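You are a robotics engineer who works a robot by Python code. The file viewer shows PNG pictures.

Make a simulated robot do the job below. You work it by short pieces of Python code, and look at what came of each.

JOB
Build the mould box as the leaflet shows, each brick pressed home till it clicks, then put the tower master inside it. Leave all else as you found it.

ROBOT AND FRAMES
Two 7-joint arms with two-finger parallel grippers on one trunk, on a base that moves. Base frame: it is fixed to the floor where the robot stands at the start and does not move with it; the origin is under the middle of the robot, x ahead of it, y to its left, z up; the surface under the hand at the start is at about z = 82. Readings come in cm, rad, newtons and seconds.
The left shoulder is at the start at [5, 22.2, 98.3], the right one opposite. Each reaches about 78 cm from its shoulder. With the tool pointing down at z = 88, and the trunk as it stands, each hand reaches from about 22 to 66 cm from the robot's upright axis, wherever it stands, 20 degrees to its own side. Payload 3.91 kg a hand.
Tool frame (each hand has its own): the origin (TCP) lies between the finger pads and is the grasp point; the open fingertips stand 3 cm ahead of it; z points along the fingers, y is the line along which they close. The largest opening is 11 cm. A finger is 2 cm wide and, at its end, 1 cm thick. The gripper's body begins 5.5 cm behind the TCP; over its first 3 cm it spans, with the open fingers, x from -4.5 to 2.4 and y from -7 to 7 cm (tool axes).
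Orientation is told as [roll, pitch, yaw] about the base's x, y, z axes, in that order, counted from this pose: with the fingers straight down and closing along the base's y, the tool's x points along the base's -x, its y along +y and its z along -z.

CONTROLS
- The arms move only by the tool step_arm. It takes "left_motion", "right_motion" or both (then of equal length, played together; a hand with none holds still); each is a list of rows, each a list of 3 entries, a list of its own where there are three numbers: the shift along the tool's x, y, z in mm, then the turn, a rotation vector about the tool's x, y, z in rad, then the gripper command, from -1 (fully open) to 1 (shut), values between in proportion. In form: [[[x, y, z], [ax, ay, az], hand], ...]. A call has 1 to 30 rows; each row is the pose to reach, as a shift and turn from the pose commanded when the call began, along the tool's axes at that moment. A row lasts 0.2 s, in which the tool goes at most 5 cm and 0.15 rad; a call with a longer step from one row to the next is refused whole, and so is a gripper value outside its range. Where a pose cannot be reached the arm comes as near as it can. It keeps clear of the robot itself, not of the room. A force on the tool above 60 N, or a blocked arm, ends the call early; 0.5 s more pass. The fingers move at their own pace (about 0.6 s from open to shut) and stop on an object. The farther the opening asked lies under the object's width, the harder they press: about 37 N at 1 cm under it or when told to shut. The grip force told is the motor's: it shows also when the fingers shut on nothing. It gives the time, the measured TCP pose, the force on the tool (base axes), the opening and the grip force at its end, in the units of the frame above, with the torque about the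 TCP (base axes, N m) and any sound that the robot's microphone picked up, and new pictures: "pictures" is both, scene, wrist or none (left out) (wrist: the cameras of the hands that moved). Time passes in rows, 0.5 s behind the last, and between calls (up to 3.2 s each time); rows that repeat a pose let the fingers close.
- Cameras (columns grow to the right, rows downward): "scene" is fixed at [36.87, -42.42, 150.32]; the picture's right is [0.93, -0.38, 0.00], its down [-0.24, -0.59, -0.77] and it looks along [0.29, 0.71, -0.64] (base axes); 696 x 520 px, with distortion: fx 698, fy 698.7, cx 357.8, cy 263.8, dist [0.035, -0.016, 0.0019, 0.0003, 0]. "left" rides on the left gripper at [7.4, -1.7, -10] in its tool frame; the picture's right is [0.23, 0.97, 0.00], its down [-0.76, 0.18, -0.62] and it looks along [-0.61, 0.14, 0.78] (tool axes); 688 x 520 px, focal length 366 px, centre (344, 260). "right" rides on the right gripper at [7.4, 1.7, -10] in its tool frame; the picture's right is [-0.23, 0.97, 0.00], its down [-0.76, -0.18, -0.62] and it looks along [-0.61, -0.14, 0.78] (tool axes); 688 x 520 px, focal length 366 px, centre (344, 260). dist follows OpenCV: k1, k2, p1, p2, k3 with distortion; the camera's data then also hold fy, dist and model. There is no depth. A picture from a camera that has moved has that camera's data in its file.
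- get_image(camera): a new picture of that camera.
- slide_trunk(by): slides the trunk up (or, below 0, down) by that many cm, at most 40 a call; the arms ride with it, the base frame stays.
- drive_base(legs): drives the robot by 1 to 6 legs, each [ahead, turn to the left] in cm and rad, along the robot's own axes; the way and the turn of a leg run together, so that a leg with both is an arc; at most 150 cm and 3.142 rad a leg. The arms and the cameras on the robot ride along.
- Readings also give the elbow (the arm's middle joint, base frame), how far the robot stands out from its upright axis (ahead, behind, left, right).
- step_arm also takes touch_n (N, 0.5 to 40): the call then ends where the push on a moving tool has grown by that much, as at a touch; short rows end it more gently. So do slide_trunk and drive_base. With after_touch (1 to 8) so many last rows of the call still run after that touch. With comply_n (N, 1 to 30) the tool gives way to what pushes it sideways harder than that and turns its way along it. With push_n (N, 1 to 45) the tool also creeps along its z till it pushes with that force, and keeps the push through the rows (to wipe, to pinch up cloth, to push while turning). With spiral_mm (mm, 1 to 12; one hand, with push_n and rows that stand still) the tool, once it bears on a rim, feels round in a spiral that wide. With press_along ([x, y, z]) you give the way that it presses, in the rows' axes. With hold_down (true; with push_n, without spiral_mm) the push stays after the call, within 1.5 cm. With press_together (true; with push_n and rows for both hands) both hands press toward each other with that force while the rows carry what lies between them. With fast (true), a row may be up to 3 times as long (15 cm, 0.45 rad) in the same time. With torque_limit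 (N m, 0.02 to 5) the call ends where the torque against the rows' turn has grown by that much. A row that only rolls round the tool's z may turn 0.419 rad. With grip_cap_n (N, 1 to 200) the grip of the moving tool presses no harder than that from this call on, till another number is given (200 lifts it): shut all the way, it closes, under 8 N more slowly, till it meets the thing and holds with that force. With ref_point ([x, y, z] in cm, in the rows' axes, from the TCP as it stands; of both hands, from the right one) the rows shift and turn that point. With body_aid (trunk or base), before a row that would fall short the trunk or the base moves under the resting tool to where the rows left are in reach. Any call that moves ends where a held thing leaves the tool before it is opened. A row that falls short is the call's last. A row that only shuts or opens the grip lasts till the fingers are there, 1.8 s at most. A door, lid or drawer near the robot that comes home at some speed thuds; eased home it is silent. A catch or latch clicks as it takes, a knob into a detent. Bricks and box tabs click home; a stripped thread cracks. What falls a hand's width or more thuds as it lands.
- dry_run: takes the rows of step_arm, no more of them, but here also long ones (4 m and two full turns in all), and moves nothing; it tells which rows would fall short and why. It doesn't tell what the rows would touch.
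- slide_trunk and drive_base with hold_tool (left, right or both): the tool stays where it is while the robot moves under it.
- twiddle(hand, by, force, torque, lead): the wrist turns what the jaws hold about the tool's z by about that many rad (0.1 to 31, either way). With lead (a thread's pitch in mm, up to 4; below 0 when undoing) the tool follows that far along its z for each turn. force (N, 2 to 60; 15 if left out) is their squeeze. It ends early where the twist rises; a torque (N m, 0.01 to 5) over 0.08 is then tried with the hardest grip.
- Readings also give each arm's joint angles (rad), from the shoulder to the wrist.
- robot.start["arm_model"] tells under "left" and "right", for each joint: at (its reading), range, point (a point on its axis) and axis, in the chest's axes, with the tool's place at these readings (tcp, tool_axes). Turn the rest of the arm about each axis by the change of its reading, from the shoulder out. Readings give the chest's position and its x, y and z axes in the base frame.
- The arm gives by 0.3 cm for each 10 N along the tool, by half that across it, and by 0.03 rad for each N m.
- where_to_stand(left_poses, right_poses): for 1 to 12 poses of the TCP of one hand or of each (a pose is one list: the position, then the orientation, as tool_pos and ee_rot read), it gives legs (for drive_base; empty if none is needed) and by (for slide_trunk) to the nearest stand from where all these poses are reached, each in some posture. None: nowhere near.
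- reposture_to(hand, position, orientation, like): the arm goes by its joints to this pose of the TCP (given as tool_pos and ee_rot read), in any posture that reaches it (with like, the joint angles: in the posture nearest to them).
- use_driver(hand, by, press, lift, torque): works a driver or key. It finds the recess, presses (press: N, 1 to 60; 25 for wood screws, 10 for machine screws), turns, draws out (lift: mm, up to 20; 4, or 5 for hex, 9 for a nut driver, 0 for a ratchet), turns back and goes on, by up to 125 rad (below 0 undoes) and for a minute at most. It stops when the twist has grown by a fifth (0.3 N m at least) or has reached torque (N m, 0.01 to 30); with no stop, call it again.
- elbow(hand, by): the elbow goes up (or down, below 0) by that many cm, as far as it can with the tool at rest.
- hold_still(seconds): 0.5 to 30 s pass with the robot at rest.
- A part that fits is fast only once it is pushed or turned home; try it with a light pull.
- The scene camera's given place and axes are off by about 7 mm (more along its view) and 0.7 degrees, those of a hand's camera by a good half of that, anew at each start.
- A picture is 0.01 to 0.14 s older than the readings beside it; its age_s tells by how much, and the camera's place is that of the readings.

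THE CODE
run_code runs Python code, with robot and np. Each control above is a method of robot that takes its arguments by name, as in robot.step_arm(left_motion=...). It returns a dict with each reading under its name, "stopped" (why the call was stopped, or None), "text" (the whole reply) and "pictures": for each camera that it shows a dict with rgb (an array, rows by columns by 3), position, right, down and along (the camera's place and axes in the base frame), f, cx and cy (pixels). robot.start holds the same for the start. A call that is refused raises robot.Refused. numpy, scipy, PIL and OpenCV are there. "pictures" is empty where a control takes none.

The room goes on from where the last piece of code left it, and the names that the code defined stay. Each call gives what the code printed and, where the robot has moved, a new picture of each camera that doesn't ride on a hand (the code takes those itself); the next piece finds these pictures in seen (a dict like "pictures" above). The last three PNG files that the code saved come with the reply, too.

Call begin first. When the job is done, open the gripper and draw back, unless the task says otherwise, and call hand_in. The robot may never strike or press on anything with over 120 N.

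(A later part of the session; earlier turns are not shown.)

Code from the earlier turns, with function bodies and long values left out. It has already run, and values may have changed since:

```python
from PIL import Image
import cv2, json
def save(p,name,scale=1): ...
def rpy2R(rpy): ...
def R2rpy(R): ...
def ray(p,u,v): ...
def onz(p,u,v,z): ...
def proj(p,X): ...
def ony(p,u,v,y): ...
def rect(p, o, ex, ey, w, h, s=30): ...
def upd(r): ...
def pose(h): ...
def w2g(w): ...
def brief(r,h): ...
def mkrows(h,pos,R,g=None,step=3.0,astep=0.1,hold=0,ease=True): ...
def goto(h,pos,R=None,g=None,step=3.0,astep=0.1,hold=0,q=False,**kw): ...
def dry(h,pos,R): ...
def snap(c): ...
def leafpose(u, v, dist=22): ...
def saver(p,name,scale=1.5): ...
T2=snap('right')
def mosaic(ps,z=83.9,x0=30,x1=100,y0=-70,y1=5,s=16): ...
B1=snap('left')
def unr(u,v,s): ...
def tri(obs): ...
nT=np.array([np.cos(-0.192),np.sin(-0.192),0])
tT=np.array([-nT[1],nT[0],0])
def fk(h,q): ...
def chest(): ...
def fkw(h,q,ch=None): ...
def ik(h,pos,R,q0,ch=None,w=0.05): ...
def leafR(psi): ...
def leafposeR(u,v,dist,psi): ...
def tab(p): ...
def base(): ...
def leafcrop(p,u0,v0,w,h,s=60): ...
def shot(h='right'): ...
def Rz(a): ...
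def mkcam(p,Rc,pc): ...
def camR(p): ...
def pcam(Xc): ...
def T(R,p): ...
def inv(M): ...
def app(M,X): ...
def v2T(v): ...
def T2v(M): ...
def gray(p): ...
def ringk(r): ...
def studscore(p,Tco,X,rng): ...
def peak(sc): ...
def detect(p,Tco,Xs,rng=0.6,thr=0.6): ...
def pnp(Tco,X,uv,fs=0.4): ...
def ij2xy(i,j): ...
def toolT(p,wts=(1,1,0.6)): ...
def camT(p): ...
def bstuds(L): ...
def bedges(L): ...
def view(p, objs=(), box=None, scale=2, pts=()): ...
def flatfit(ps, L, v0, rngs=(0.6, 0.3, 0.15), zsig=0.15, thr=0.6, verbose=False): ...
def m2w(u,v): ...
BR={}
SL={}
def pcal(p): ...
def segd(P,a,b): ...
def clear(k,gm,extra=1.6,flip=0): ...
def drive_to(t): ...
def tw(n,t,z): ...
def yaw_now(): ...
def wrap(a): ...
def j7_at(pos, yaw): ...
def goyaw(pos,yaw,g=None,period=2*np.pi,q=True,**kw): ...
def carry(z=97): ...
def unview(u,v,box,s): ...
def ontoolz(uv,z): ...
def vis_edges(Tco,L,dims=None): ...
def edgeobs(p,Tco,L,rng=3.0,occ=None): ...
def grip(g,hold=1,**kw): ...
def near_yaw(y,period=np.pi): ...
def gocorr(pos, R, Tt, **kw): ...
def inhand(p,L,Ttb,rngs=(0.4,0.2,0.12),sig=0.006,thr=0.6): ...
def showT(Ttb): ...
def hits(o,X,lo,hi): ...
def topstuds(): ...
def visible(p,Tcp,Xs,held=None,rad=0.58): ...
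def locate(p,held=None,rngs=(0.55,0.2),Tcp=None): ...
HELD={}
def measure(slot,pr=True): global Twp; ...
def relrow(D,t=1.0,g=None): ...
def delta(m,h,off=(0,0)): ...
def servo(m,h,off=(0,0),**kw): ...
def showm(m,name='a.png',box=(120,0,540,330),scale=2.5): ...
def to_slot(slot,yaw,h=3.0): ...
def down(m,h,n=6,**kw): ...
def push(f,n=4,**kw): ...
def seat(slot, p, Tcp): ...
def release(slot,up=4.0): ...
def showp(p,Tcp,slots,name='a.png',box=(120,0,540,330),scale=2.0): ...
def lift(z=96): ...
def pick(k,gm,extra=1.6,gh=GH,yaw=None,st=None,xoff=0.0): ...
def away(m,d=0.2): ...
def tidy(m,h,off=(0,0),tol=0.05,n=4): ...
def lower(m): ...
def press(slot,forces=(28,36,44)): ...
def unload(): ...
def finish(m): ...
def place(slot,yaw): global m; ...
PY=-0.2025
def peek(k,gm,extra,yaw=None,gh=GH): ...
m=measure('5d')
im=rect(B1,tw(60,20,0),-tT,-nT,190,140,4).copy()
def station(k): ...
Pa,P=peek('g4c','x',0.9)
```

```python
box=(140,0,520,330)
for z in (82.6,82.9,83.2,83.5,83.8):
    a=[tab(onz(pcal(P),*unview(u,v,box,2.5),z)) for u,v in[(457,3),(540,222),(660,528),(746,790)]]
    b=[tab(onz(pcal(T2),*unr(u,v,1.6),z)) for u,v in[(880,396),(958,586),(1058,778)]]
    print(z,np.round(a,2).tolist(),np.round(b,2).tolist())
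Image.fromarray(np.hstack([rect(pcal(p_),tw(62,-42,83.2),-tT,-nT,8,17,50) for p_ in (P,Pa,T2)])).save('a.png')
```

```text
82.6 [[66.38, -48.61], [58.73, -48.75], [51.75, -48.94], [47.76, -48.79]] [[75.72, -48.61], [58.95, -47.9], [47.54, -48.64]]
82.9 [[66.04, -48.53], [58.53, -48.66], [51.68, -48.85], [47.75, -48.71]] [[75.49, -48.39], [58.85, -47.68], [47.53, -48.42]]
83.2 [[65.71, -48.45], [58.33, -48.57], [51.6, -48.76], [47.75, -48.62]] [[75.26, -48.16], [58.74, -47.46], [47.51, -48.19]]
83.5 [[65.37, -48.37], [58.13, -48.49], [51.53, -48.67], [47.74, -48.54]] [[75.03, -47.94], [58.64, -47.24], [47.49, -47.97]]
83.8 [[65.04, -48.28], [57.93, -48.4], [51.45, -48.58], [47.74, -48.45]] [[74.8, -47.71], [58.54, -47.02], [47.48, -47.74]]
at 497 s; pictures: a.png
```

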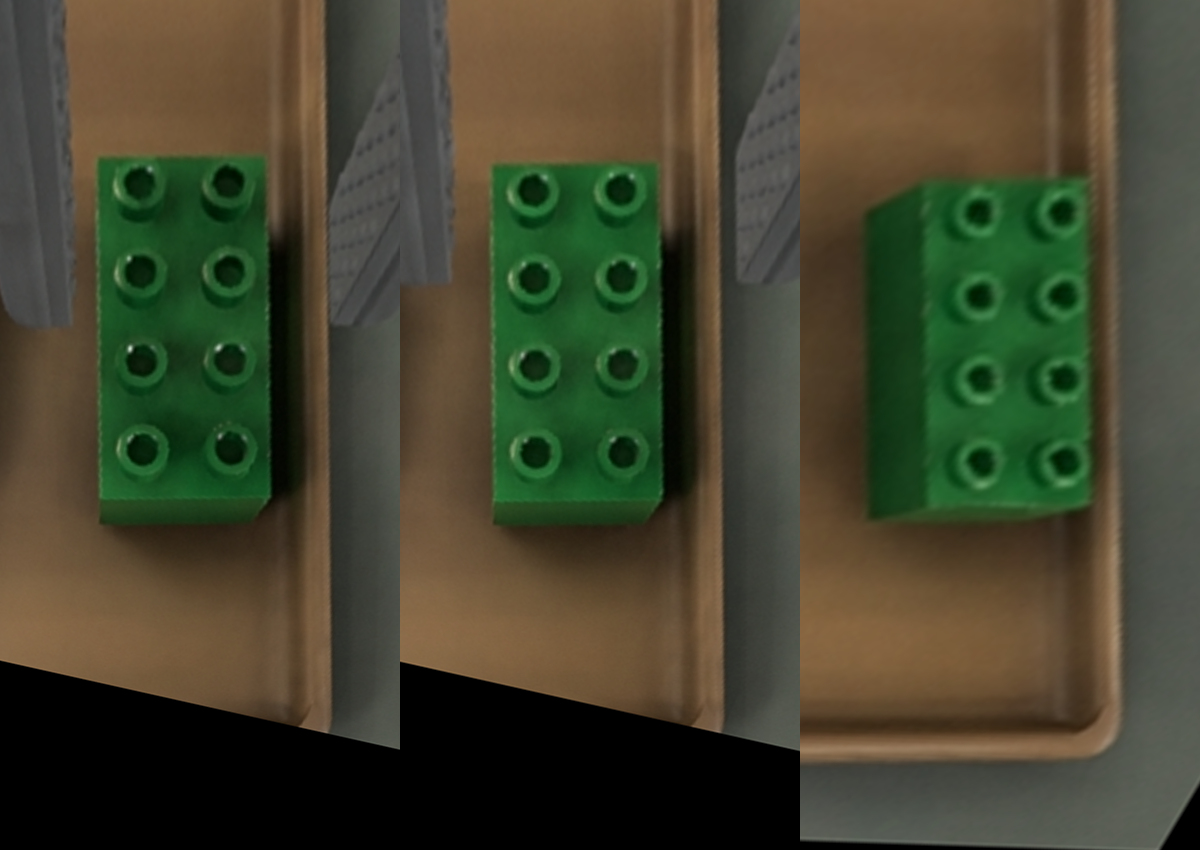

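```python
pick('g4c','x',extra=0.9,gh=4.08);place('6b',PY-np.pi);
```

```text
clear (0.07, 'rim')
seen [ 45.107 -55.15   82.394  -0.18 ] 8 0.1 1.36 q [0.836, 1.962, -1.185, 2.354, -1.602, 1.173, -1.145] elbow [49.71, -81.49, 119.62]
before grip [ 0.004  0.042 -0.024  0.     0.001 -0.004] 8 0.09
in hand [-0.015  0.002  0.047  0.     0.     0.002] 8 0.16 [1.3 1.5 1.4 1.4 1.4 1.4 1.2 1.2] w 3.04
base (array([13.999, -0.06 ]), -0.0008) None chest z 112.77
err [ 0.105 -0.046  3.113 -0.004  0.001 -0.012] | hand [ 0.015 -0.003  0.009 -0.    -0.001 -0.001] 8 0.1 1.3 | plate [58.636 25.691 82.586 -0.198] 44 0.19
offset [0.2 0. ] 1
err [ 0.175 -0.135  2.401 -0.005  0.001 -0.003] | hand [ 0.015 -0.004  0.009 -0.    -0.001 -0.001] 8 0.1 1.2 | plate [58.582 25.675 82.565 -0.197] 40 0.17
err [ 0.214  0.109  2.307  0.004 -0.001  0.005] | hand [ 0.014 -0.004  0.01  -0.    -0.001 -0.001] 8 0.09 1.3 | plate [58.631 25.691 82.588 -0.196] 39 0.18
err [ 0.201  0.08   2.32   0.003 -0.001 -0.003] | hand [ 0.013 -0.003  0.013 -0.    -0.001 -0.001] 8 0.09 1.2 | plate [58.682 25.663 82.59  -0.196] 40 0.2
err [ 0.201  0.036  2.29  -0.002  0.     0.002] | hand [ 0.016 -0.004  0.008 -0.    -0.001 -0.001] 8 0.09 1.2 | plate [58.677 25.67  82.595 -0.196] 39 0.19
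err [ 0.21   0.026  1.064 -0.001 -0.     0.002] | hand [ 0.017 -0.004  0.006 -0.    -0.001 -0.001] 8 0.08 1.2 | plate [58.66  25.713 82.561 -0.197] 35 0.19
err [ 0.043 -0.003  0.625 -0.001 -0.     0.002] | hand [ 0.016 -0.004  0.007 -0.    -0.001 -0.001] 8 0.08 1.2 | plate [58.683 25.673 82.566 -0.197] 35 0.25
touch [-0.3, -0.3, 0.6] [-0.03, -0.02, -0.02] True
err [-0.009 -0.005  0.341 -0.001  0.    -0.003] | hand [ 0.013 -0.003  0.015 -0.    -0.001 -0.001] 8 0.08 1.2 | plate [58.549 25.643 82.555 -0.196] 35 0.21
right t 525.6 pos [54.25, 20.06, 88.53] rot [0.002, 0.003, 2.944] F [1.6, -4.7, 28.9] T [-0.19, 0.17, -0.01] w 3.04 gf 37.0 stop None ["right joints allow a turn about the tool's z of: [0.698, -5.236]", 'heard: click']
eased to [-0.3, -1.3, 4.8]
right t 529.6 pos [54.34, 19.99, 92.45] rot [0.002, 0.003, 2.944] F [-0.3, -0.8, 0.1] T [0.02, -0.03, 0.02] w 4.04 gf 0.0 stop None ["right joints allow a turn about the tool's z of: [0.698, -5.236]"]
seat (array([0.004, 0.006, 0.   ]), 8) plate [58.599 25.703 82.607 -0.195] 52 0.19
at 530 s; pictures: scene, b.png, a.png
```

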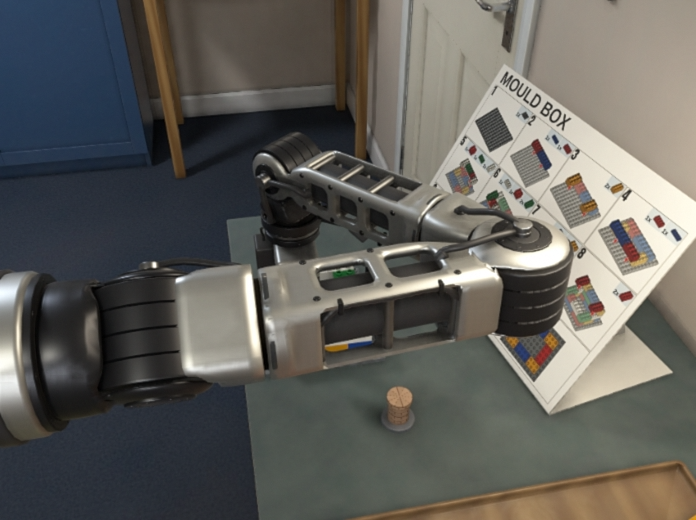

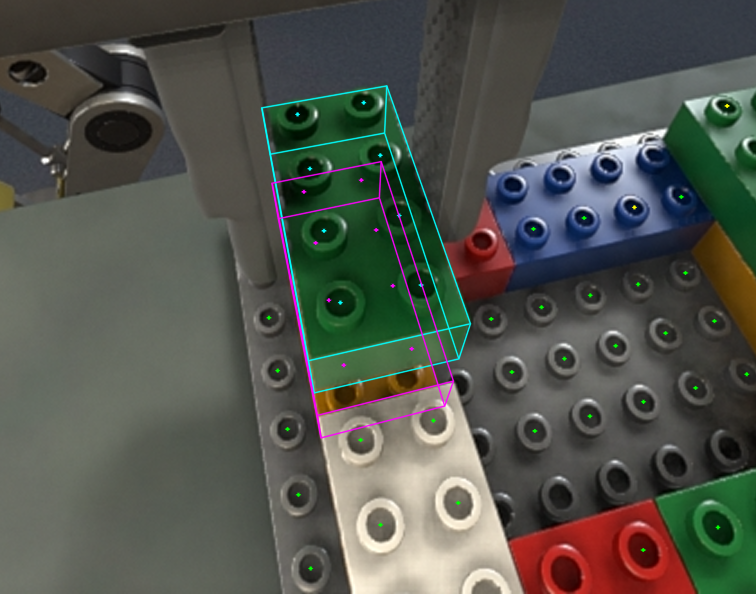

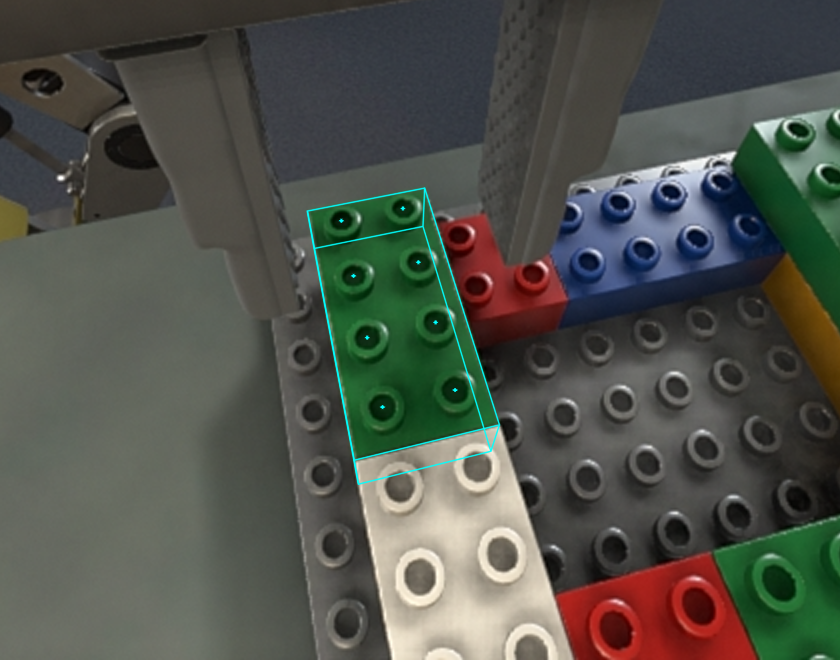

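```python
Twp=T(Rz(-0.196),[58.62,25.68,82.58]);PY=-0.196
pick('w4c','x',extra=1.0,gh=4.08);place('6c',PY+np.pi/2);
```

```text
clear (0.01, 'rim')
base (array([ 14.355, -52.465]), 0.0052) None chest z 112.73
seen [ 77.733 -56.052  82.445   1.155] 8 0.09 1.3 q [1.033, 1.969, -1.562, 1.143, -1.168, 1.222, -0.672] elbow [53.03, -67.39, 117.75]
before grip [-0.048 -0.002  0.064  0.004 -0.001  0.003] 8 0.12
in hand [-0.017 -0.008  0.     0.    -0.001 -0.002] 8 0.1 [1.3 1.6 1.4 1.6 1.5 1.5 1.3 1.4] w 3.03
base (array([14.403, -2.09 ]), -0.0028) None chest z 112.64
err [ 0.023  0.062  3.118  0.004 -0.006  0.005] | hand [-0.028  0.007  0.009  0.    -0.001  0.   ] 8 0.1 1.1 | plate [58.538 25.723 82.589 -0.195] 45 0.13
offset [0.2 0. ] 1
err [ 0.202  0.004  2.286 -0.003  0.005 -0.004] | hand [-0.03   0.006  0.011  0.    -0.001  0.   ] 8 0.12 1.1 | plate [58.55  25.743 82.61  -0.196] 42 0.13
err [ 0.101  0.019  0.957 -0.005 -0.002  0.006] | hand [-0.024  0.005  0.005  0.    -0.001  0.001] 8 0.1 1.1 | plate [58.621 25.643 82.527 -0.196] 40 0.17
err [-0.011  0.038  0.733  0.006  0.005 -0.003] | hand [-0.024  0.005  0.003  0.    -0.     0.001] 8 0.1 1.1 | plate [58.653 25.722 82.569 -0.196] 40 0.16
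touch [-0.4, 0.0, 0.4] [0.04, -0.01, -0.01] True
err [-0.014 -0.061  0.433  0.004 -0.004 -0.003] | hand [-0.022  0.005  0.002  0.    -0.     0.001] 8 0.09 1.1 | plate [58.603 25.669 82.606 -0.195] 39 0.18
Traceback (most recent call last):
  File "code51", line 3, in <module>
    pick('w4c','x',extra=1.0,gh=4.08);place('6c',PY+np.pi/2);
                                      ~~~~~^^^^^^^^^^^^^^^^^
  File "code36", line 13, in place
    m=lower(m);return finish(m)
                      ~~~~~~^^^
  File "code36", line 4, in finish
    assert m['e'][2]<0.42 and np.abs(m['e'][:2]).max()<0.09,'not entered'
           ^^^^^^^^^^^^^^^^^^^^^^^^^^^^^^^^^^^^^^^^^^^^^^^^
AssertionError: not entered
at 561 s; pictures: scene, b.png
```

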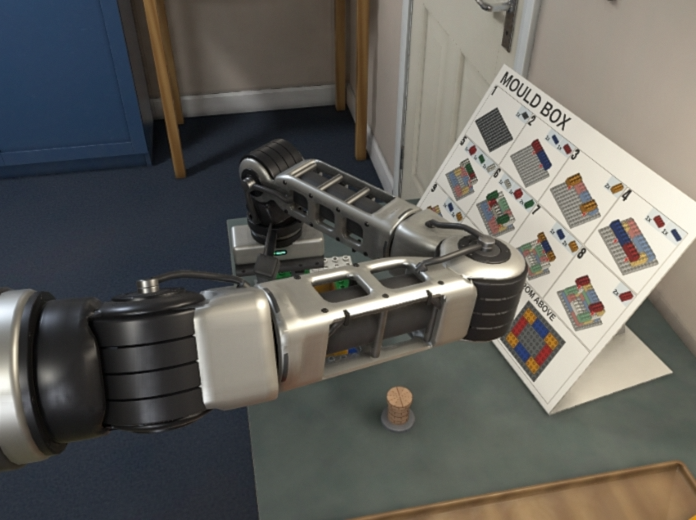

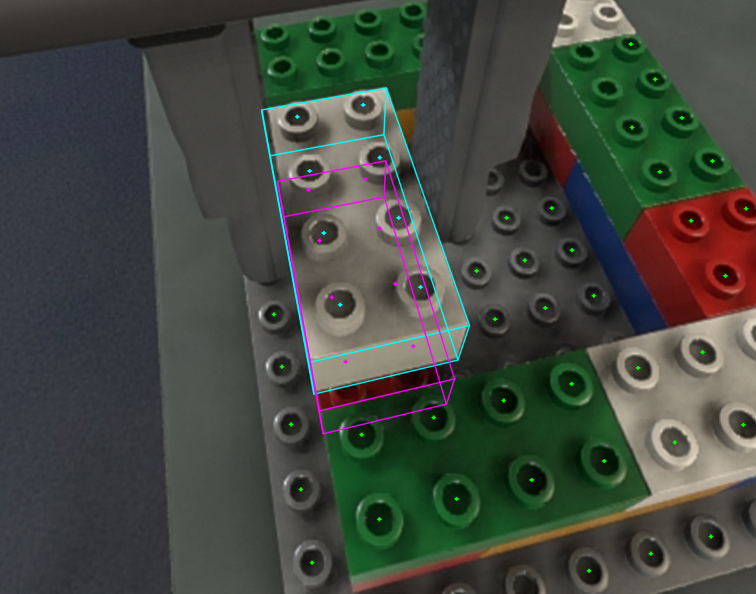

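```python
def settle(m):
    for it in range(3):
        if m['e'][2]<0.41 and np.abs(m['e'][:2]).max()<0.07: break
        D=delta(m,0.05);r=upd(robot.step_arm(right_motion=[relrow(delta(m,m['e'][2]+0.05))]*2+[relrow(delta(m,h)) for h in(0.35,0.25,0.15,0.05)],touch_n=5));print('touch',r['right_wrist_force'],bool(r['stopped']))
        m=measure(m['slot'])
    return m
def place(slot,yaw):
    global m
    assert HELD['k'][:2]==SL[slot]['ty']
    to_slot(slot,yaw,h=3.6);m=measure(slot);showm(m,'b.png',scale=1.8)
    assert m['n']>=15 and np.abs(m['e'][:2]).max()<0.45 and m['nb']>=2*SL[slot]['L']-2
    m=lower(m);m=settle(m);return finish(m)
m=settle(m);finish(m);
```

```text
touch [-1.3, -0.6, 0.0] True
err [-0.008  0.002  0.35  -0.004 -0.003  0.004] | hand [-0.022  0.005  0.001  0.    -0.     0.001] 8 0.09 1.1 | plate [58.601 25.65  82.505 -0.195] 38 0.15
right t 564.3 pos [53.54, 25.01, 88.59] rot [-0.003, -0.003, 1.378] F [0.4, -5.9, 28.3] T [-0.2, 0.06, -0.01] w 3.03 gf 36.6 stop None ["right joints allow a turn about the tool's z of: [5.411, -0.524]", 'heard: click']
eased to [0.7, -1.7, 3.2]
right t 569.1 pos [53.45, 24.85, 92.3] rot [-0.001, -0.001, 1.378] F [-0.2, 0.5, 0.0] T [-0.01, -0.04, -0.05] w 4.05 gf 0.1 stop None ["right joints allow a turn about the tool's z of: [5.411, -0.524]"]
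seat (array([-0.008,  0.005,  0.029]), 8) plate [58.571 25.72  82.545 -0.195] 57 0.13
at 569 s; pictures: scene, a.png
```

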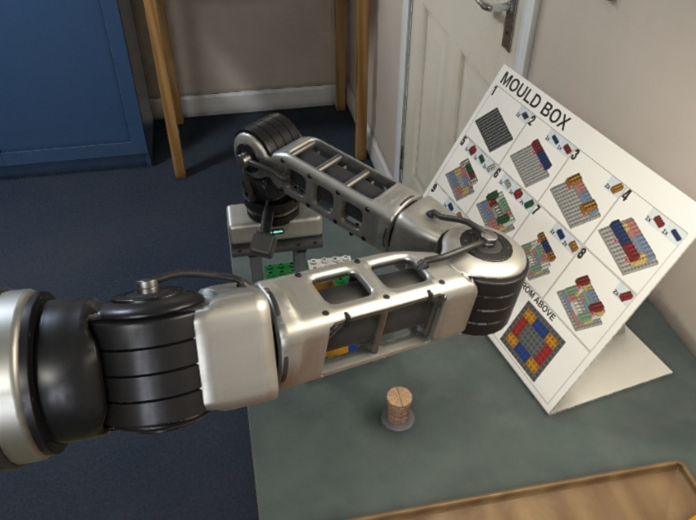

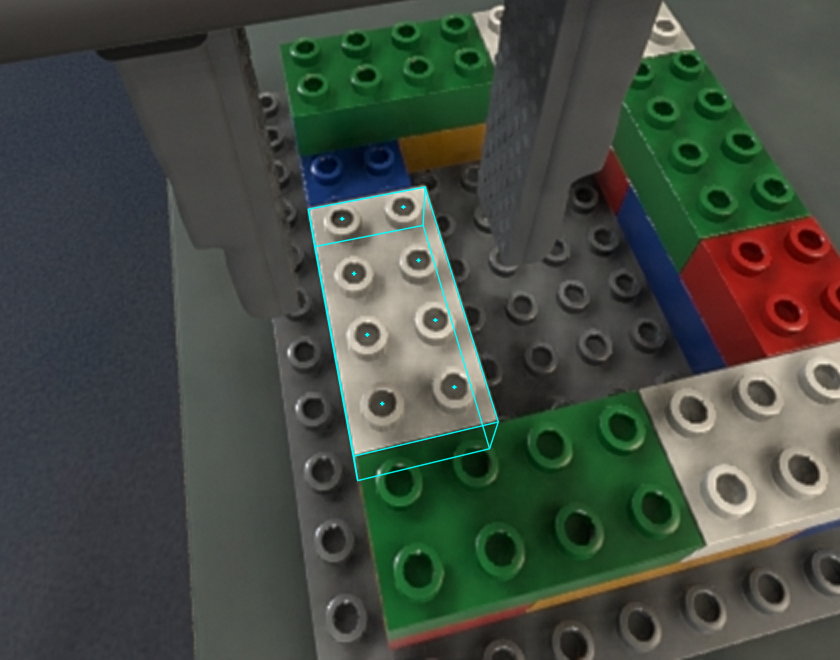

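```python
pick('r2b','x',extra=1.4);place('6d',PY+np.pi/2);
```

```text
clear (1.7, 'rim')
base (array([ 14.273, -59.011]), 0.0072) None chest z 112.63
seen [ 70.975 -56.81   82.32   -0.345] 4 0.05 1.37 q [0.757, 2.037, -1.388, 1.48, -1.134, 1.066, 1.077] elbow [51.01, -72.97, 121.49]
before grip [-0.085  0.057  0.009 -0.007 -0.001  0.004] 4 0.14
in hand [ 0.004 -0.016  0.011  0.001 -0.    -0.001] 4 0.16 [1.4 1.4 1.2 1.2] w 3.04
base (array([13.869, -1.491]), 0.0092) None chest z 112.8
err [ 0.168 -0.138  3.601  0.002 -0.003  0.005] | hand [-0.02  -0.002  0.033  0.    -0.     0.   ] 4 0.18 1.1 | plate [58.635 25.744 82.533 -0.195] 43 0.13
offset [0. 0.] 2
err [-0.045  0.044  2.348  0.002 -0.002 -0.005] | hand [-0.018 -0.003  0.032  0.    -0.001  0.   ] 4 0.19 1.1 | plate [58.636 25.736 82.55  -0.194] 43 0.18
err [ 0.04  -0.053  0.96  -0.005  0.008  0.004] | hand [-0.02  -0.002  0.035  0.    -0.    -0.   ] 4 0.2 1.1 | plate [58.618 25.734 82.541 -0.194] 42 0.17
err [ 0.043 -0.065  0.619  0.002 -0.002  0.003] | hand [-0.021 -0.002  0.039  0.    -0.001 -0.   ] 4 0.22 1.2 | plate [58.631 25.726 82.625 -0.194] 39 0.18
err [-0.024  0.064  0.725  0.002 -0.003 -0.005] | hand [-0.021 -0.002  0.039  0.    -0.001  0.   ] 4 0.21 1.2 | plate [58.64  25.663 82.559 -0.195] 40 0.17
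err [-0.025  0.052  0.727  0.002 -0.002 -0.005] | hand [-0.022 -0.002  0.04   0.    -0.001  0.   ] 4 0.22 1.2 | plate [58.638 25.667 82.556 -0.194] 40 0.18
err [ 0.048  0.008  0.701 -0.007 -0.     0.003] | hand [-0.02  -0.002  0.035  0.    -0.001  0.   ] 4 0.2 1.1 | plate [58.614 25.702 82.573 -0.194] 41 0.18
touch [0.6, 0.2, 1.0] [0.0, 0.02, -0.04] True
err [ 0.004 -0.014  0.299 -0.001  0.004  0.003] | hand [-0.019 -0.002  0.034  0.    -0.001 -0.   ] 4 0.19 1.2 | plate [58.674 25.71  82.567 -0.193] 38 0.18
right t 615.6 pos [54.6, 29.76, 88.28] rot [-0.003, 0.0, 1.379] F [1.5, -1.0, 18.4] T [-0.12, 0.03, 0.0] w 3.04 gf 36.9 stop None ["right joints allow a turn about the tool's z of: [5.585, -0.349]", 'heard: click']
eased to [-0.4, 0.0, 1.5]
right t 620.5 pos [54.69, 29.82, 92.09] rot [-0.001, 0.001, 1.382] F [0.6, 1.1, 0.5] T [0.02, 0.01, 0.01] w 4.06 gf 0.0 stop None ["right joints allow a turn about the tool's z of: [5.585, -0.349]"]
seat (array([ 0.   , -0.005,  0.006]), 4) plate [58.681 25.745 82.524 -0.192] 52 0.16
at 620 s; pictures: scene, b.png, a.png
```

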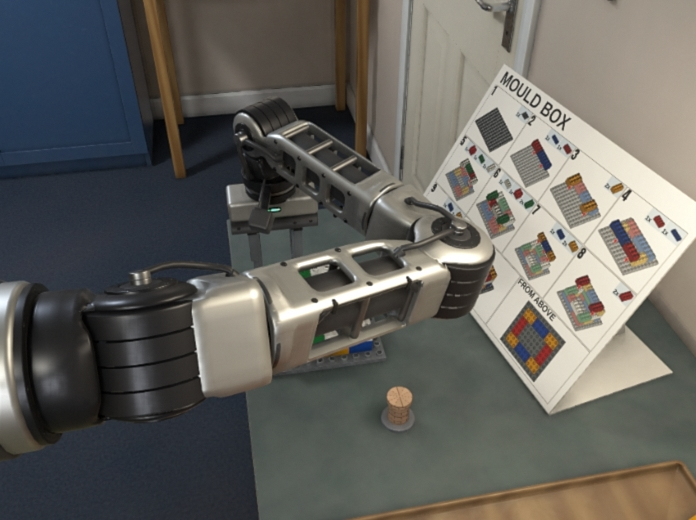

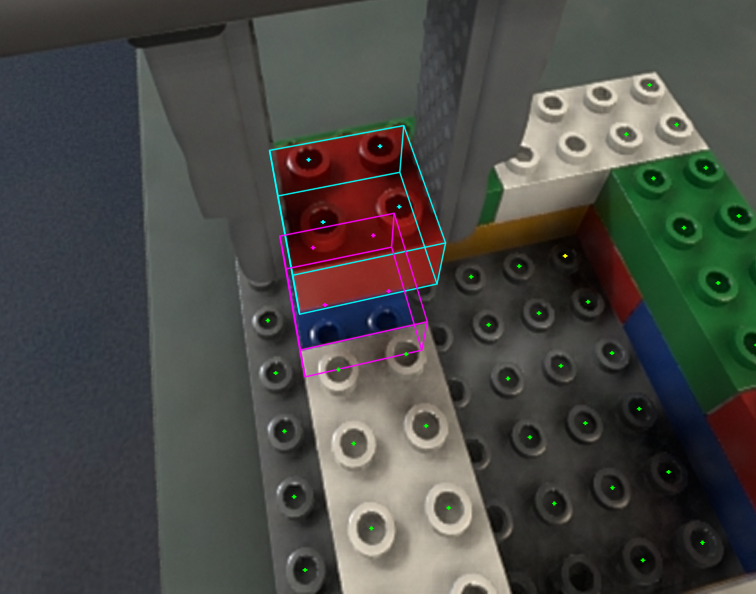

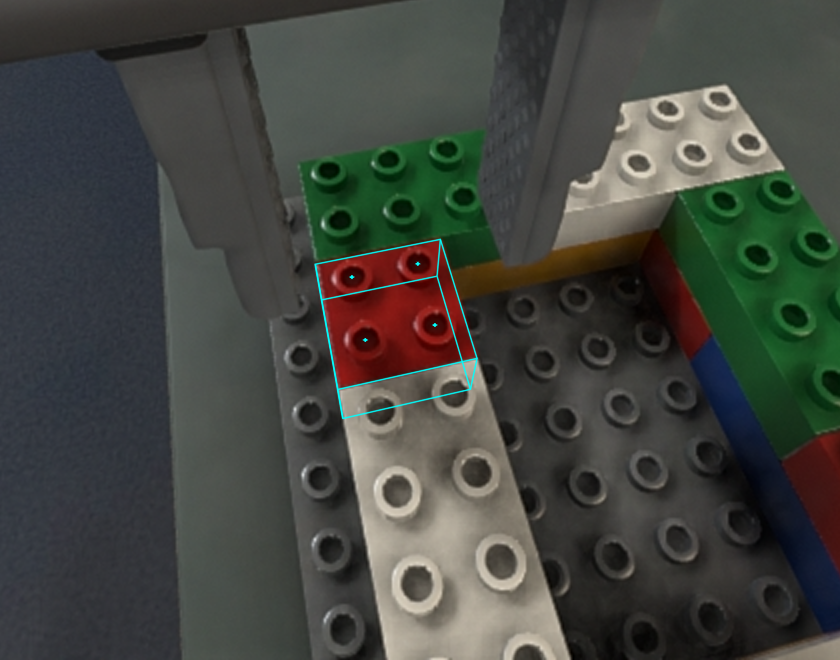

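```python
Twp=T(Rz(-0.193),[58.66,25.71,82.57]);PY=-0.193
pick('y3c','x',extra=1.2);place('7a',PY-np.pi/2);
```

```text
clear (0.81, 'rim')
base (array([ 14.302, -16.086]), 0.0082) None chest z 112.76
seen [ 84.339 -20.689  82.348   0.136] 6 0.04 1.42 q [0.77, 1.976, -1.51, 1.14, -0.965, 1.119, 0.286] elbow [59.83, -29.71, 120.19]
before grip [ 0.008  0.026 -0.023 -0.004 -0.002 -0.002] 6 0.09
in hand [-0.049 -0.003  0.04   0.    -0.     0.001] 6 0.14 [1.5 1.6 1.4 1.5 1.3 1.2] w 3.02
base (array([13.727, -0.968]), 0.0102) None chest z 112.8
err [ 0.066  0.024  3.521  0.001 -0.003  0.002] | hand [-0.041 -0.011  0.033  0.    -0.001  0.001] 6 0.23 1.3 | plate [58.735 25.592 82.514 -0.194] 30 0.19
offset [0. 0.] 0
err [-0.008  0.048  0.633  0.001 -0.003  0.001] | hand [-0.043 -0.009  0.037  0.    -0.001  0.001] 6 0.26 1.3 | plate [58.686 25.631 82.525 -0.193] 26 0.16
touch [0.6, 0.6, -0.3] [-0.01, 0.0, -0.01] True
err [ 0.002 -0.002  0.355  0.001 -0.003 -0.002] | hand [-0.044 -0.009  0.038  0.    -0.001  0.001] 6 0.26 1.3 | plate [58.739 25.62  82.55  -0.19 ] 28 0.17
right t 651.1 pos [64.35, 30.3, 90.12] rot [0.002, 0.008, -1.765] F [-1.5, -2.5, 24.4] T [-0.21, 0.04, 0.02] w 3.02 gf 37.1 stop None ["right joints allow a turn about the tool's z of: [2.793, -3.142]", 'heard: click']
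eased to [0.5, -1.0, 1.9]
right t 656.6 pos [64.5, 30.24, 93.89] rot [0.0, 0.003, -1.763] F [0.0, -0.3, -0.2] T [0.0, 0.01, 0.01] w 4.06 gf 0.1 stop None ["right joints allow a turn about the tool's z of: [2.793, -3.142]"]
seat (array([ 0.007, -0.   ,  0.024]), 6) plate [58.684 25.634 82.476 -0.191] 41 0.18
at 657 s; pictures: scene, b.png, a.png
```

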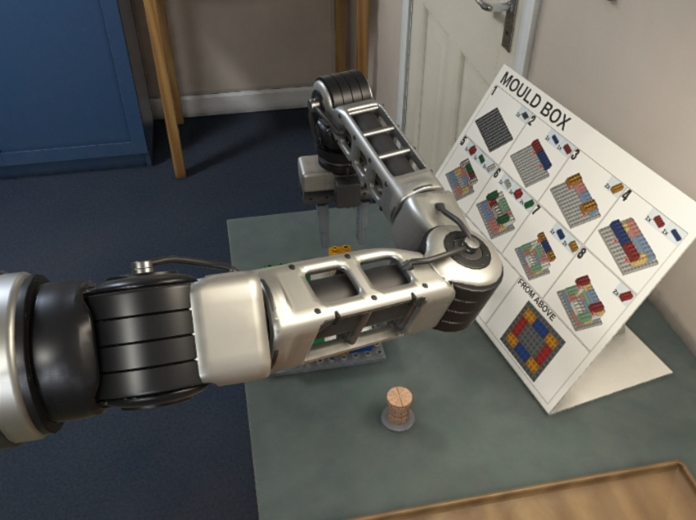

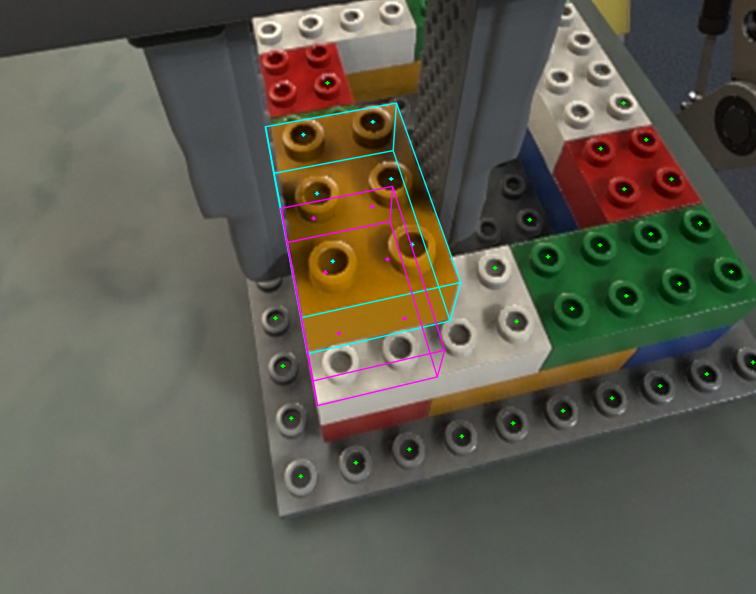

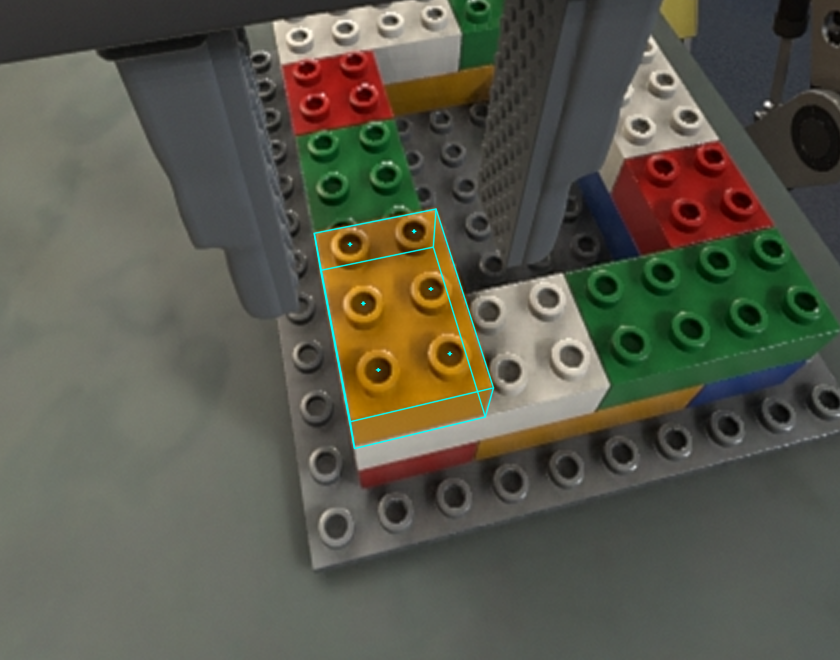

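```python
Twp=T(Rz(-0.191),[58.69,25.66,82.55]);PY=-0.191
pick('b4a','x');place('7b',PY-np.pi/2);
```

```text
clear (3.85, 'r4d')
base (array([ 14.62 , -63.782]), 0.0082) None chest z 113.0
seen [ 57.321 -50.674  82.373  -0.759] 8 0.1 1.45 q [0.73, 1.995, -1.175, 1.97, -1.41, 1.093, -0.993] elbow [51.13, -75.67, 121.24]
before grip [ 0.001 -0.     0.032  0.     0.007  0.003] 8 0.14
in hand [-0.012 -0.003  0.033  0.    -0.     0.003] 8 0.17 [1.4 1.6 1.4 1.5 1.2 1.1 1.1 1.1] w 3.02
base (array([13.674, -0.694]), 0.0102) None chest z 112.93
err [ 0.096  0.033  3.393 -0.002  0.007  0.004] | hand [ 0.007 -0.004  0.031  0.    -0.001  0.004] 8 0.2 1.2 | plate [58.722 25.673 82.586 -0.191] 40 0.19
offset [0.2 0. ] 1
err [ 0.147 -0.03   2.309 -0.004 -0.001  0.004] | hand [ 0.005 -0.003  0.035  0.001 -0.001  0.005] 8 0.21 1.0 | plate [58.706 25.68  82.556 -0.191] 39 0.19
err [ 0.094  0.057  0.97   0.005 -0.003 -0.004] | hand [ 0.007 -0.004  0.031  0.    -0.001  0.005] 8 0.22 1.0 | plate [58.699 25.648 82.552 -0.192] 39 0.17
err [ 0.028  0.017  0.73  -0.    -0.001  0.001] | hand [ 0.005 -0.003  0.034  0.    -0.001  0.005] 8 0.19 1.0 | plate [58.704 25.644 82.55  -0.191] 36 0.19
touch [-0.3, 0.2, 0.8] [0.05, 0.01, -0.01] True
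err [-0.017  0.003  0.346 -0.    -0.     0.001] | hand [ 0.007 -0.004  0.03   0.    -0.001  0.005] 8 0.21 1.1 | plate [58.633 25.611 82.541 -0.192] 38 0.18
right t 685.0 pos [63.3, 24.8, 90.26] rot [0.007, -0.001, -1.766] F [0.5, -0.8, 29.6] T [-0.2, 0.06, 0.02] w 3.02 gf 36.9 stop None ["right joints allow a turn about the tool's z of: [2.618, -3.316]", 'heard: click']
eased to [0.1, 1.5, 3.8]
right t 690.2 pos [63.39, 24.74, 94.07] rot [0.002, -0.01, -1.765] F [-1.1, 0.2, -0.2] T [0.03, 0.03, 0.0] w 4.03 gf 0.1 stop None ["right joints allow a turn about the tool's z of: [2.618, -3.316]"]
seat (array([-0.003,  0.003, -0.007]), 8) plate [58.655 25.616 82.596 -0.191] 55 0.18
at 690 s; pictures: scene, b.png, a.png
```

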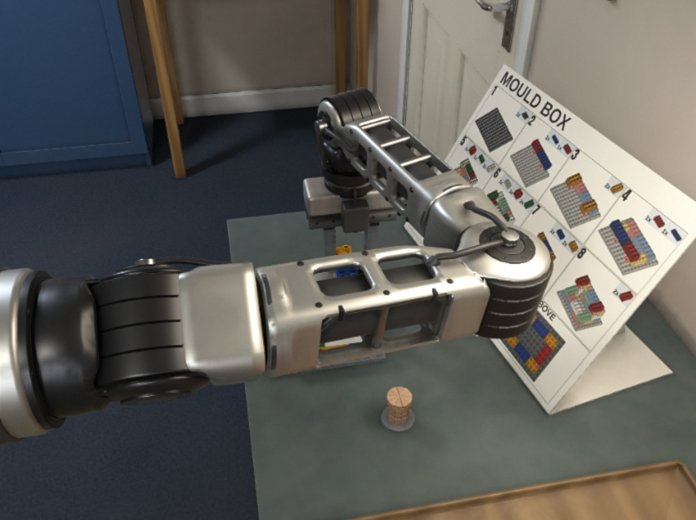

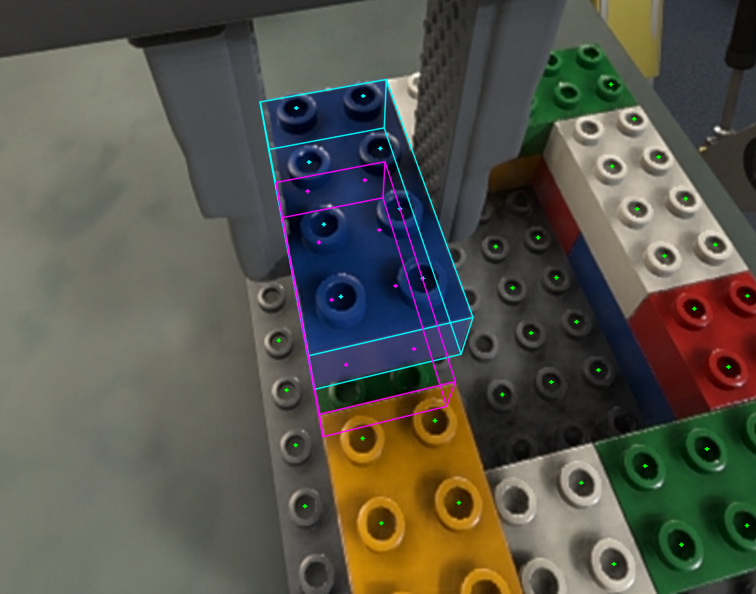

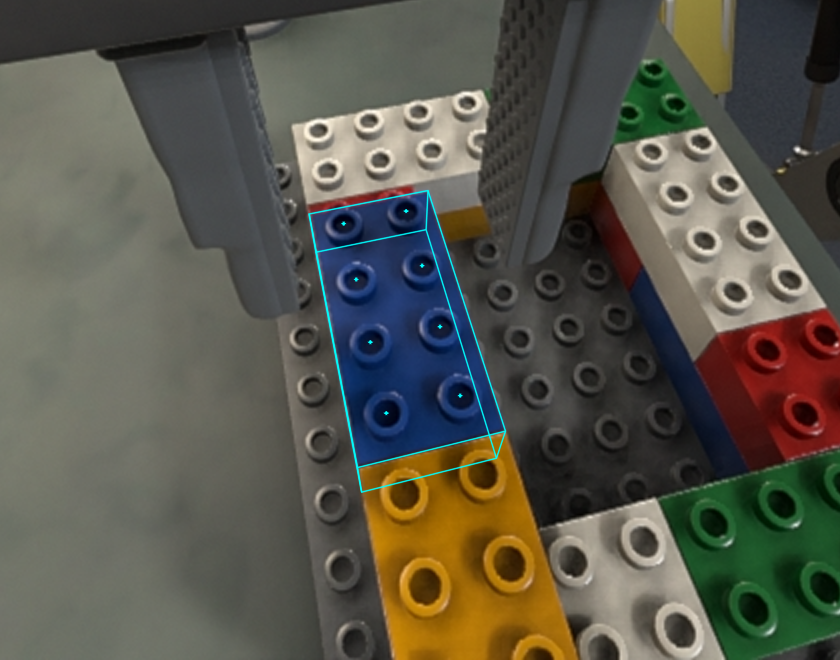

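```python
pick('y3d','x',extra=1.4);place('7c',PY-np.pi/2);
```

```text
clear (2.29, 'rim')
base (array([ 14.142, -31.663]), 0.0082) None chest z 112.99
seen [ 81.052 -35.787  82.386  -0.186] 6 0.07 1.45 q [0.773, 2.0, -1.525, 1.19, -0.965, 1.087, 0.628] elbow [56.52, -45.24, 120.62]
before grip [-0.006 -0.092  0.082  0.002 -0.002  0.   ] 6 0.14
in hand [ 0.004 -0.007  0.     0.    -0.    -0.   ] 6 0.08 [1.6 1.6 1.3 1.4 1.3 1.3] w 3.05
base (array([14.052, -1.384]), 0.0162) None chest z 113.13
err [ 0.046  0.014  3.47  -0.004 -0.008  0.009] | hand [-0.005 -0.005  0.027  0.    -0.001  0.001] 6 0.18 1.3 | plate [58.628 25.651 82.604 -0.192] 39 0.2
offset [0.2 0. ] 1
err [ 0.19   0.082  2.319 -0.003  0.001 -0.   ] | hand [-0.005 -0.005  0.027  0.    -0.001  0.001] 6 0.19 1.3 | plate [58.658 25.608 82.621 -0.192] 39 0.21
err [ 0.174  0.012  2.33   0.006 -0.001 -0.   ] | hand [-0.005 -0.005  0.026  0.    -0.001  0.001] 6 0.19 1.3 | plate [58.658 25.552 82.588 -0.192] 40 0.23
err [ 0.16  -0.019  1.083 -0.004  0.001 -0.   ] | hand [-0.003 -0.006  0.024  0.    -0.001  0.001] 6 0.18 1.3 | plate [58.629 25.595 82.596 -0.191] 37 0.23
err [ 0.051  0.01   0.739  0.005 -0.    -0.001] | hand [-0.002 -0.006  0.023  0.    -0.001  0.001] 6 0.17 1.3 | plate [58.622 25.662 82.579 -0.192] 39 0.25
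err [ 0.05  -0.     0.646 -0.003  0.001 -0.001] | hand [-0.004 -0.006  0.026  0.    -0.001  0.001] 6 0.16 1.3 | plate [58.624 25.66  82.588 -0.191] 39 0.26
touch [-0.4, -0.1, 1.2] [0.01, 0.01, 0.07] True
err [ 0.     0.012  0.323 -0.003  0.001  0.001] | hand [-0.005 -0.005  0.027  0.    -0.001  0.001] 6 0.16 1.3 | plate [58.614 25.665 82.519 -0.19 ] 38 0.24
right t 719.0 pos [62.21, 19.21, 90.35] rot [0.002, 0.006, -1.763] F [-0.2, -1.3, 23.1] T [-0.21, 0.12, 0.11] w 3.05 gf 37.0 stop None ["right joints allow a turn about the tool's z of: [2.618, -3.316]", 'heard: click']
eased to [0.0, 1.7, 3.9]
right t 723.8 pos [62.22, 19.17, 94.2] rot [0.002, 0.006, -1.763] F [0.6, -0.6, 0.2] T [-0.01, 0.01, 0.01] w 4.02 gf 0.1 stop None ["right joints allow a turn about the tool's z of: [2.618, -3.316]"]
seat (array([-0.01 , -0.007, -0.012]), 6) plate [58.667 25.65  82.531 -0.192] 46 0.22
at 724 s; pictures: scene, b.png, a.png
```

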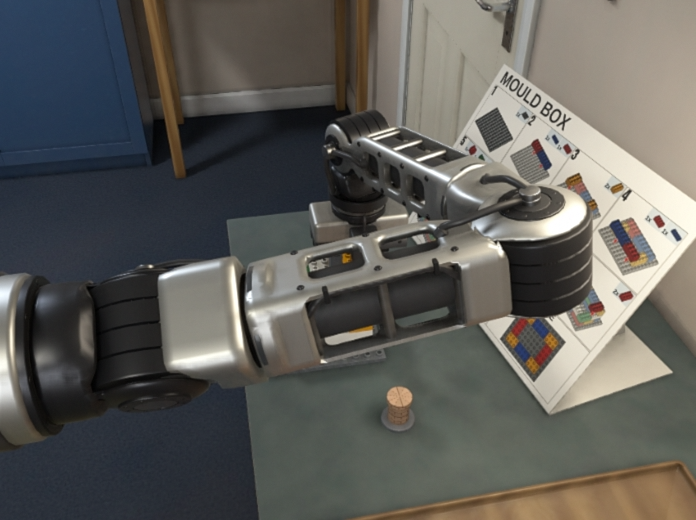

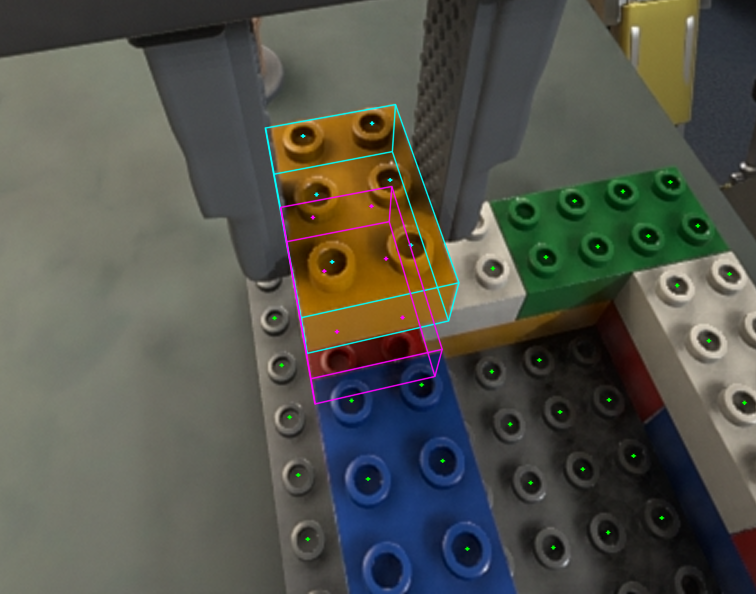

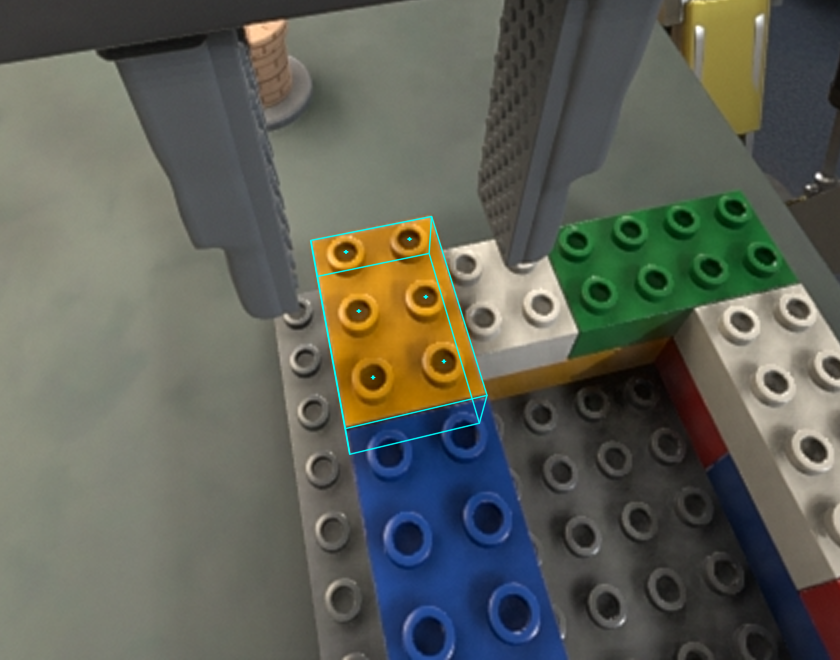

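```python
pick('r4b','x');place('8a',PY);
```

```text
clear (1.51, 'rim')
base (array([ 14.179, -40.712]), 0.0062) None chest z 113.14
seen [ 49.096 -19.989  82.361   0.672] 8 0.09 1.45 q [0.391, 1.621, -0.599, 2.18, -1.651, 1.375, 1.304] elbow [58.14, -46.46, 114.22]
before grip [-0.026  0.007  0.003  0.002 -0.001 -0.007] 8 0.07
in hand [ 0.002  0.001  0.004 -0.    -0.001  0.005] 8 0.11 [1.6 1.6 1.5 1.5 1.2 1.2 1.2 1. ] w 3.05
base (array([14.055, -1.241]), 0.0012) None chest z 113.01
err [ 0.019  0.062  3.524  0.    -0.007  0.008] | hand [-0.019 -0.01   0.018  0.    -0.     0.003] 8 0.13 1.1 | plate [58.697 25.624 82.547 -0.193] 59 0.18
offset [-0.2  0. ] 1
err [-0.101 -0.06   2.347  0.003  0.002 -0.001] | hand [-0.017 -0.008  0.017  0.    -0.001  0.003] 8 0.16 1.1 | plate [58.649 25.581 82.533 -0.193] 56 0.17
err [-0.223 -0.057  2.35  -0.007  0.004 -0.001] | hand [-0.02  -0.007  0.022  0.    -0.     0.002] 8 0.13 1.1 | plate [58.729 25.679 82.553 -0.192] 58 0.2
err [-0.311 -0.042  0.874  0.003  0.002 -0.001] | hand [-0.015 -0.007  0.014 -0.    -0.     0.003] 8 0.14 1.2 | plate [58.691 25.664 82.516 -0.192] 51 0.16
err [ 0.003  0.046  0.684  0.001 -0.006 -0.001] | hand [-0.01  -0.009  0.002 -0.    -0.     0.002] 8 0.14 1.1 | plate [58.662 25.626 82.609 -0.192] 48 0.18
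touch [0.0, 0.0, 0.1] [0.0, 0.07, 0.02] True
err [-0.013 -0.003  0.341  0.004 -0.005 -0.004] | hand [-0.013 -0.007  0.011 -0.    -0.001  0.002] 8 0.16 1.1 | plate [58.831 25.558 82.563 -0.193] 45 0.18
right t 753.3 pos [59.91, 31.85, 90.32] rot [0.008, -0.002, -0.201] F [0.5, -2.3, 28.7] T [-0.26, 0.03, 0.02] w 3.05 gf 37.2 stop None ["right joints allow a turn about the tool's z of: [4.189, -1.745]", 'heard: click']
eased to [0.0, 1.2, 4.5]
right t 758.0 pos [60.06, 31.72, 94.04] rot [0.0, 0.0, -0.198] F [0.2, -0.6, -0.6] T [-0.02, -0.01, -0.02] w 4.02 gf 0.1 stop None ["right joints allow a turn about the tool's z of: [4.189, -1.745]"]
seat (array([-0.003, -0.006, -0.001]), 8) plate [58.823 25.509 82.57  -0.192] 72 0.21
at 758 s; pictures: scene, b.png, a.png
```

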